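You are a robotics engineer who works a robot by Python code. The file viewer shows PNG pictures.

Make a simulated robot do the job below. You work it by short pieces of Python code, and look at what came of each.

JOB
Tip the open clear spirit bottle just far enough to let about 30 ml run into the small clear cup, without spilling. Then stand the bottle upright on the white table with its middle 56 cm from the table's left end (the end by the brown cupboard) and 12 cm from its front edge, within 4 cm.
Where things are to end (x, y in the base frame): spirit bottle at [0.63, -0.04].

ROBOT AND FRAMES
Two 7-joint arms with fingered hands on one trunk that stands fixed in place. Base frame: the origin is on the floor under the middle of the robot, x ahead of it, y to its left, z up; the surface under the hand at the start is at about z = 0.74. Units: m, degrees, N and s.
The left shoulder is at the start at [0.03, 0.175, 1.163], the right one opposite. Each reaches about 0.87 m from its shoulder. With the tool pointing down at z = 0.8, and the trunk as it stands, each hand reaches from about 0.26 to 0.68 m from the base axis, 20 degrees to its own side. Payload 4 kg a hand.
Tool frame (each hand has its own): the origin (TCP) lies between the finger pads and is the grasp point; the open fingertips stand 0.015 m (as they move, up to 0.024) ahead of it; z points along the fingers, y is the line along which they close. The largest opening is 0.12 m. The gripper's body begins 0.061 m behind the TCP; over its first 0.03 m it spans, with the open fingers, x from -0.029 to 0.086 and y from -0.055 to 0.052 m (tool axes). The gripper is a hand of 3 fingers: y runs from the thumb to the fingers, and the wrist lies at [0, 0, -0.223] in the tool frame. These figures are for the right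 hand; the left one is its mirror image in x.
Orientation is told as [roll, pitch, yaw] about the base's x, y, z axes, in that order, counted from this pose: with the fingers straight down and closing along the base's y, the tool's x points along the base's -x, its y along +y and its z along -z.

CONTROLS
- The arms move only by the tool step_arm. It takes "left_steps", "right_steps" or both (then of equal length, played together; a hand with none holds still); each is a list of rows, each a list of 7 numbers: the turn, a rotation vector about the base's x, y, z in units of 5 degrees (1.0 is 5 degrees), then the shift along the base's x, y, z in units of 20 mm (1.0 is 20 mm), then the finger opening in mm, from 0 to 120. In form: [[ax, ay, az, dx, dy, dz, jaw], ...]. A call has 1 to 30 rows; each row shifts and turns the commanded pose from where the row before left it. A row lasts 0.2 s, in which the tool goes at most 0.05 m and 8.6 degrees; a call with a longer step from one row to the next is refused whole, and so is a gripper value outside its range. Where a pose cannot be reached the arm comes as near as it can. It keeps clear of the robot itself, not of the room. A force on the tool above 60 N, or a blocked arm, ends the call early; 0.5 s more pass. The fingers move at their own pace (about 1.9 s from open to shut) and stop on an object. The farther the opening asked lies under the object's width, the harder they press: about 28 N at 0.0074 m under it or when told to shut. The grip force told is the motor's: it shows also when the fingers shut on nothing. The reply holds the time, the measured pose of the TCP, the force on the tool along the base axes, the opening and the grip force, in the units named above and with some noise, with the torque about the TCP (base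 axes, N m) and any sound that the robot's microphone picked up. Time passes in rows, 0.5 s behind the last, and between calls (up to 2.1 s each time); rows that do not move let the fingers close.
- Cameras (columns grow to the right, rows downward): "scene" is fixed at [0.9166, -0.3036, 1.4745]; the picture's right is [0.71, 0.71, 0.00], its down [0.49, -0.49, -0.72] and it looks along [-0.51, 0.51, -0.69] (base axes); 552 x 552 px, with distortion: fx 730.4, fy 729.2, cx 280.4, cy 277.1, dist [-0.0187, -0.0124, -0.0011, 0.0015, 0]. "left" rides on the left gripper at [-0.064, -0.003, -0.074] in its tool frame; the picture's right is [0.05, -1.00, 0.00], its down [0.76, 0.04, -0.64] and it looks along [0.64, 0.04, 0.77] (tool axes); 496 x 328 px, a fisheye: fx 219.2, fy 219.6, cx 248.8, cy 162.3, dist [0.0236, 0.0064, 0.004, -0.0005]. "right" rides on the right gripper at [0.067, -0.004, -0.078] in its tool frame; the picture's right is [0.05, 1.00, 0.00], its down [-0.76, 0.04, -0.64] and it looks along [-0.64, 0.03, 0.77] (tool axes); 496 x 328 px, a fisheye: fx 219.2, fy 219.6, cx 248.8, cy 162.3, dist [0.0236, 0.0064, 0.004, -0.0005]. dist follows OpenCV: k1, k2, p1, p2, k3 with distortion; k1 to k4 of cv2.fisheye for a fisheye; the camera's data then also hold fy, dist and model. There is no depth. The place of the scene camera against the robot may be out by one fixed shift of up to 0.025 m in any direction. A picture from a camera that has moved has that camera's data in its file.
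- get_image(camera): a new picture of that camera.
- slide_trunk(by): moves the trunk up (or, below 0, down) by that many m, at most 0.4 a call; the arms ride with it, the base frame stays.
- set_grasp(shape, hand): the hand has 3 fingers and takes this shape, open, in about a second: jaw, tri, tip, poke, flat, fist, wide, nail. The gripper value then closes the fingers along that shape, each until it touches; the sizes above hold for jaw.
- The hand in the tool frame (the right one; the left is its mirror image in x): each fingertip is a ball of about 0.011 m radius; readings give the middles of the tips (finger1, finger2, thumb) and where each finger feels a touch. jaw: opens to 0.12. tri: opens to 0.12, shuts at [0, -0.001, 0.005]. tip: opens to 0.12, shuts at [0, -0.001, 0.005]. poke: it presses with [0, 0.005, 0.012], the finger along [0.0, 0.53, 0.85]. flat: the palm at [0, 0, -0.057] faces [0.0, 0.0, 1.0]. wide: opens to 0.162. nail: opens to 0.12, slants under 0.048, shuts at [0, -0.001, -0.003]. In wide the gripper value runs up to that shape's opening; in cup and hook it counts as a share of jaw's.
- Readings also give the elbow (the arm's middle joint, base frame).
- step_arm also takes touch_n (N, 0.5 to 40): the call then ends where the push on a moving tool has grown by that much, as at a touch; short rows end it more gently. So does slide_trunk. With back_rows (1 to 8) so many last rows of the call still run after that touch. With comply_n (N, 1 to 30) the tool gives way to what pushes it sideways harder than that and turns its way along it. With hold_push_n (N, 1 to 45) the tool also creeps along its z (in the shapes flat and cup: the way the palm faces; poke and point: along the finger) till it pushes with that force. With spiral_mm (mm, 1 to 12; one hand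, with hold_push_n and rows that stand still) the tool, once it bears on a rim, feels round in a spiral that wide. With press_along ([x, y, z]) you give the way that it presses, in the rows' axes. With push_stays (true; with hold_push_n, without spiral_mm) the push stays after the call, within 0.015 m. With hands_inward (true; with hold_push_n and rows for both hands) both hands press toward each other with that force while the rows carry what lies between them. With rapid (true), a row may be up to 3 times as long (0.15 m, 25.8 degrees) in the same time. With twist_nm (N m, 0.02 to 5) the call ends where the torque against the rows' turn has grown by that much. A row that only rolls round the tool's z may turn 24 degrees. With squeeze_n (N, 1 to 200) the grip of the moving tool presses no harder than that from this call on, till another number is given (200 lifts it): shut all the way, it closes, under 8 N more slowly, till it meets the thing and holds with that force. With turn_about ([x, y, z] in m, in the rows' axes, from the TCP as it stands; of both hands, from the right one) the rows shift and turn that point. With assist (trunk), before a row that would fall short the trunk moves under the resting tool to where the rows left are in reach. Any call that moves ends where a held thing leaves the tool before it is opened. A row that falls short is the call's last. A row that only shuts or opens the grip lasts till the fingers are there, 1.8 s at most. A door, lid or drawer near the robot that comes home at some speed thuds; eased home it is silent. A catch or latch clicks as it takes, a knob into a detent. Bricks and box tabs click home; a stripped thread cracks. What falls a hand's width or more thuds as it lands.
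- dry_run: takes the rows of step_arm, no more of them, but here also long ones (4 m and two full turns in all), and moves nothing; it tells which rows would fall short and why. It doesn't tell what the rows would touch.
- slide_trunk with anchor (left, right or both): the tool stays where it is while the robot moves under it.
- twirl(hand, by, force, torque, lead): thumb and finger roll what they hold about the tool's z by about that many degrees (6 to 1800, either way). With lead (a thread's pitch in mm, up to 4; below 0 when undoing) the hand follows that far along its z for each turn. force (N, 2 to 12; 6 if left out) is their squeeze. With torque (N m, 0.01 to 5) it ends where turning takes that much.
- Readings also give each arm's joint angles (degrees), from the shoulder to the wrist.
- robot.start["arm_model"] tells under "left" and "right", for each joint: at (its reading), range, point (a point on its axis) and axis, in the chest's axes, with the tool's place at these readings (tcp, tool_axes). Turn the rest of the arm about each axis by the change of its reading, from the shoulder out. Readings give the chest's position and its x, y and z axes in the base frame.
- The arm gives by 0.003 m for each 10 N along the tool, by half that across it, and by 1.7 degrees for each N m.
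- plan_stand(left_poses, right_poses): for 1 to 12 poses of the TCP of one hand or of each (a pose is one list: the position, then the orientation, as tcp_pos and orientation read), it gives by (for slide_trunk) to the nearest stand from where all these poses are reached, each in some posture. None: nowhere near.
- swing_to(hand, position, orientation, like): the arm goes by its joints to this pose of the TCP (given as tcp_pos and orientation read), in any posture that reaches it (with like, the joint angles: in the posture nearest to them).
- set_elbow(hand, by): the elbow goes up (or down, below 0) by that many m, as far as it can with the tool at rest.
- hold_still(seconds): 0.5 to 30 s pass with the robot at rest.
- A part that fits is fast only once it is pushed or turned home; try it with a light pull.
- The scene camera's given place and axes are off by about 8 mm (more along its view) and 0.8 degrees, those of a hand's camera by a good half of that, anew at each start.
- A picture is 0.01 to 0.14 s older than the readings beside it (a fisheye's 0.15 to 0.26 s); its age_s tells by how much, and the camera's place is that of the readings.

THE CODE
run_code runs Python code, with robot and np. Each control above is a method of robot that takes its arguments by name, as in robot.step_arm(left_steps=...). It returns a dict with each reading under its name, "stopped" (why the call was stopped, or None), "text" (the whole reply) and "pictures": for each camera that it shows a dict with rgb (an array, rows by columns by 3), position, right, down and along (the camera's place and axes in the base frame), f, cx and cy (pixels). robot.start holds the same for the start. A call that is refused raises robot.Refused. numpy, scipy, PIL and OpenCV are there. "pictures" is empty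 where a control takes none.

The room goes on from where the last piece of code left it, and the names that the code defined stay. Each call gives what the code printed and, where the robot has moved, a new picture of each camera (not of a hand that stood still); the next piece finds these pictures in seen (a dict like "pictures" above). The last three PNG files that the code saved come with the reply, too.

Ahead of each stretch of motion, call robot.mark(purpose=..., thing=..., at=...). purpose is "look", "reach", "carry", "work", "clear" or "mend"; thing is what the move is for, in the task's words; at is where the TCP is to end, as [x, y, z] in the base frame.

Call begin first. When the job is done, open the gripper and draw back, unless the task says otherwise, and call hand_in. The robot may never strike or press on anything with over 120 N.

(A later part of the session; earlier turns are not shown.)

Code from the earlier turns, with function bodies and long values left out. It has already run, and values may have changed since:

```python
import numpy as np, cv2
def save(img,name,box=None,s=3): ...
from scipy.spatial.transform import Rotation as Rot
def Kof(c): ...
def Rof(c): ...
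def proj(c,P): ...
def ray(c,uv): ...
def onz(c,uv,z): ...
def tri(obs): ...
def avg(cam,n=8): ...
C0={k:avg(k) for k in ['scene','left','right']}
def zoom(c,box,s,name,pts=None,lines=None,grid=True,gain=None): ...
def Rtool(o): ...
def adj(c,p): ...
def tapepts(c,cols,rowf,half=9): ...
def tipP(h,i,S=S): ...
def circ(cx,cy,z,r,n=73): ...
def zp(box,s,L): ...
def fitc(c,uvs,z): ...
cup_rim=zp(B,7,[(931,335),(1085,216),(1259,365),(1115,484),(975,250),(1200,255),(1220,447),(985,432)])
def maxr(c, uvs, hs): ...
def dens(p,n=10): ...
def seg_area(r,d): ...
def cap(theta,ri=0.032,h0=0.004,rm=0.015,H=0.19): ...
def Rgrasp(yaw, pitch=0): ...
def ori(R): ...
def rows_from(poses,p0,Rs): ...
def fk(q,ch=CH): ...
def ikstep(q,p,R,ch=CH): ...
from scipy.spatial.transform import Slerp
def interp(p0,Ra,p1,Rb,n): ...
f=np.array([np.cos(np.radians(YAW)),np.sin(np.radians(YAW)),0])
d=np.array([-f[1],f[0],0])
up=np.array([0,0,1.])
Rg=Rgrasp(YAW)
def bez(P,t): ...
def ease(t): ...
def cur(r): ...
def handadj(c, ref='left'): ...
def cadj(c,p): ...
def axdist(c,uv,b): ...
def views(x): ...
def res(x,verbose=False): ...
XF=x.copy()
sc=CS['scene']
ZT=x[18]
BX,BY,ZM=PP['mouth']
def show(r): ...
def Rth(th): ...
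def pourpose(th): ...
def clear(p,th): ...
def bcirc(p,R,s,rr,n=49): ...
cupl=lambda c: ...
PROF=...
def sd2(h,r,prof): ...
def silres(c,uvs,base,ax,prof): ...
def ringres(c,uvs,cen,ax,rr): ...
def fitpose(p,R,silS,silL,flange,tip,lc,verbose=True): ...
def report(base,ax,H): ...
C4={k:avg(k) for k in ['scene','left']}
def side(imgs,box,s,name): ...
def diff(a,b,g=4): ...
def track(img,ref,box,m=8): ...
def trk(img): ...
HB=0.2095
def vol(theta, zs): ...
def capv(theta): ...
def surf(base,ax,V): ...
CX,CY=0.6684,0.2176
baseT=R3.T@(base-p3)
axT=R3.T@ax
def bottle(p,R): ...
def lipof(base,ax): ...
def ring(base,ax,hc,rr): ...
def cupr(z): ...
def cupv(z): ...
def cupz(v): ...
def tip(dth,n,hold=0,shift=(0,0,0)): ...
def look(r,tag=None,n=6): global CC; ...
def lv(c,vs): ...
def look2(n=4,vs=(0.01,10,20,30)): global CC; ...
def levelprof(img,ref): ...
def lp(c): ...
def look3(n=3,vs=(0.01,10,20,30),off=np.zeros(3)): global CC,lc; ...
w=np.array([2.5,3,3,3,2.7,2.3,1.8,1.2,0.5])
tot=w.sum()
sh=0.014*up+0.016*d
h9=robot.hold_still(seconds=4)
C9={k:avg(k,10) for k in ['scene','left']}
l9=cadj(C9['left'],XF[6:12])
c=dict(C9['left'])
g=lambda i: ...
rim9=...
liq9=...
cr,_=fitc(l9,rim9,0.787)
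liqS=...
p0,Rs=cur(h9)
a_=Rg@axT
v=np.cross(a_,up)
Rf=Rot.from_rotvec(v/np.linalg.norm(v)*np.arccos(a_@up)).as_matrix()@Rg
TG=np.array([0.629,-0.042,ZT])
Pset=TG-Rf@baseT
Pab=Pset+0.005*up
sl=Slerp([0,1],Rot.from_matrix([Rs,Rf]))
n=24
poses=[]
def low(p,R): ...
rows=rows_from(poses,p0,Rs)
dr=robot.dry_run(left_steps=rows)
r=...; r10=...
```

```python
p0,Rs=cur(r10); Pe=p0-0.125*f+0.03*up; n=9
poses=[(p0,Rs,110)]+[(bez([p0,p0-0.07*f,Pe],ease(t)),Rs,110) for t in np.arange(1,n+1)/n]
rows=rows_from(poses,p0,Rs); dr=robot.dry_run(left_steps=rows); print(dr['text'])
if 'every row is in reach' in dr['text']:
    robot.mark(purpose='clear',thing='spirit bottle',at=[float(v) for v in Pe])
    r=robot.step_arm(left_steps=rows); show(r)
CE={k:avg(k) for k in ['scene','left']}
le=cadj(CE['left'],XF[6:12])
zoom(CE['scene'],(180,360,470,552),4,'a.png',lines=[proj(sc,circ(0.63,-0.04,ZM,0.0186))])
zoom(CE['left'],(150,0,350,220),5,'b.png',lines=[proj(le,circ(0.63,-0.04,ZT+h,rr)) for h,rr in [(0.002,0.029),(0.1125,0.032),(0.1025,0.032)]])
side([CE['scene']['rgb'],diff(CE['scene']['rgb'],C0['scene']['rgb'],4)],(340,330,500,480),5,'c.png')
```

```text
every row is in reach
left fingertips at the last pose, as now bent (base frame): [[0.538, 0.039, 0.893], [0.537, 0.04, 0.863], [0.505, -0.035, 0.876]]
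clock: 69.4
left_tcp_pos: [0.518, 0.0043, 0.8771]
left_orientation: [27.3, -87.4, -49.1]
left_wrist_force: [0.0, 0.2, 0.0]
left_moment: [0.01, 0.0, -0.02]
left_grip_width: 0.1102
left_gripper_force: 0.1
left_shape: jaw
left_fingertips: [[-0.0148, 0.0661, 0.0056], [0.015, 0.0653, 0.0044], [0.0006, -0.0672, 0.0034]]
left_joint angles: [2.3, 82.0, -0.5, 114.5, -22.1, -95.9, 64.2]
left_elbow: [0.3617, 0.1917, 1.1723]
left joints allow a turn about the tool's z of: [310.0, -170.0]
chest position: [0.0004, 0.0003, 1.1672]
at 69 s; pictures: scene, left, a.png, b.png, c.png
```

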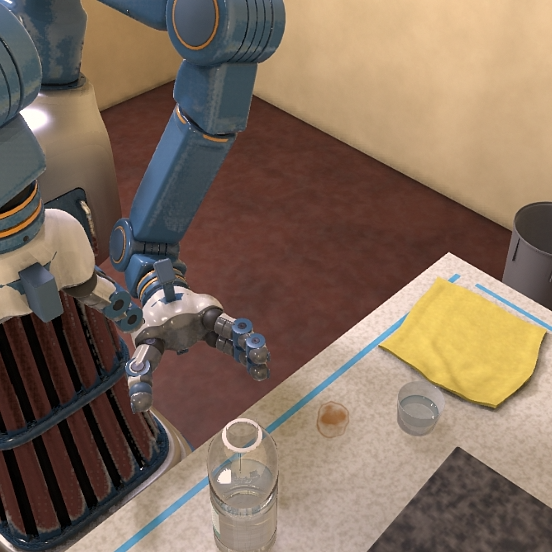

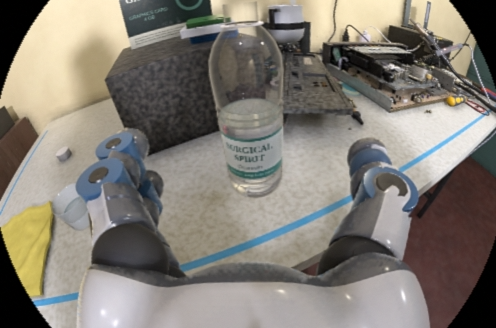

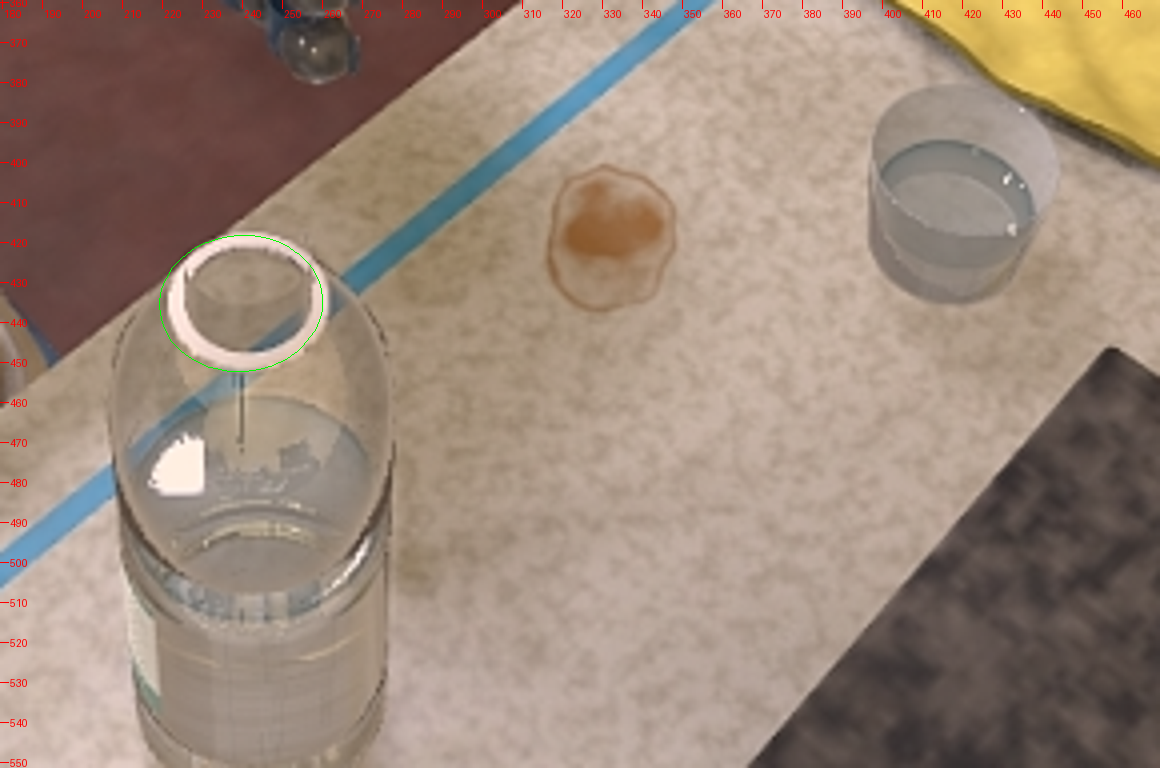

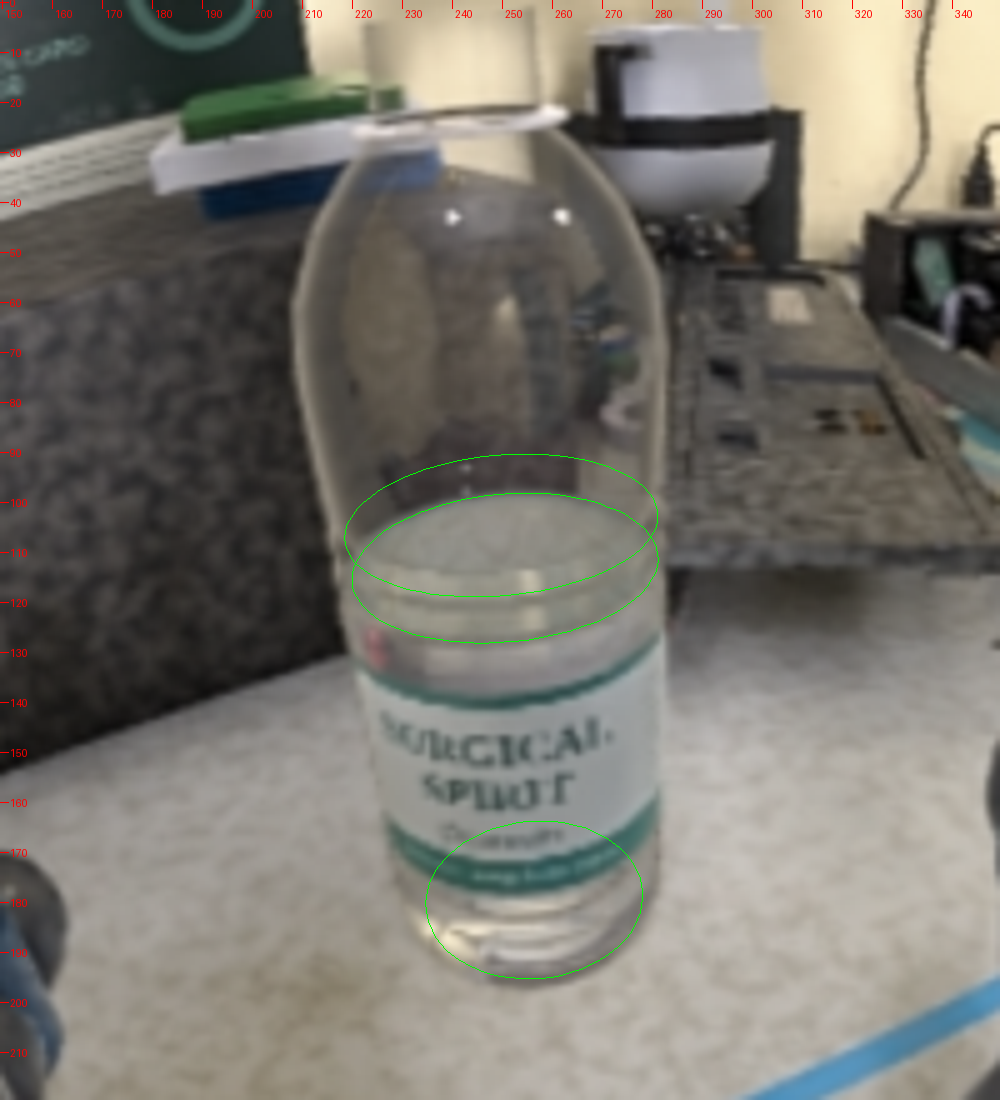

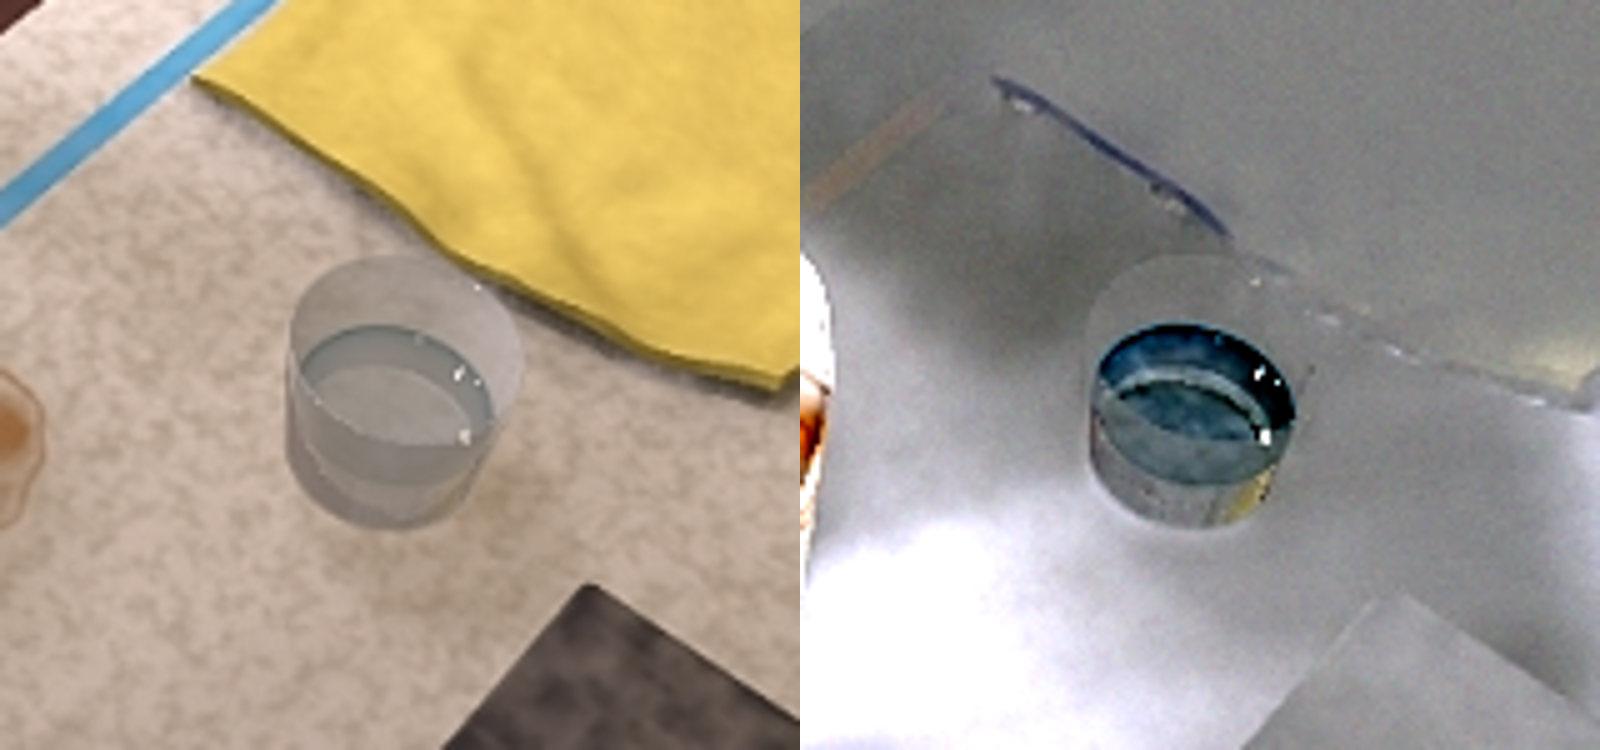

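Request:
hand_in()

```text
Handed in.
```

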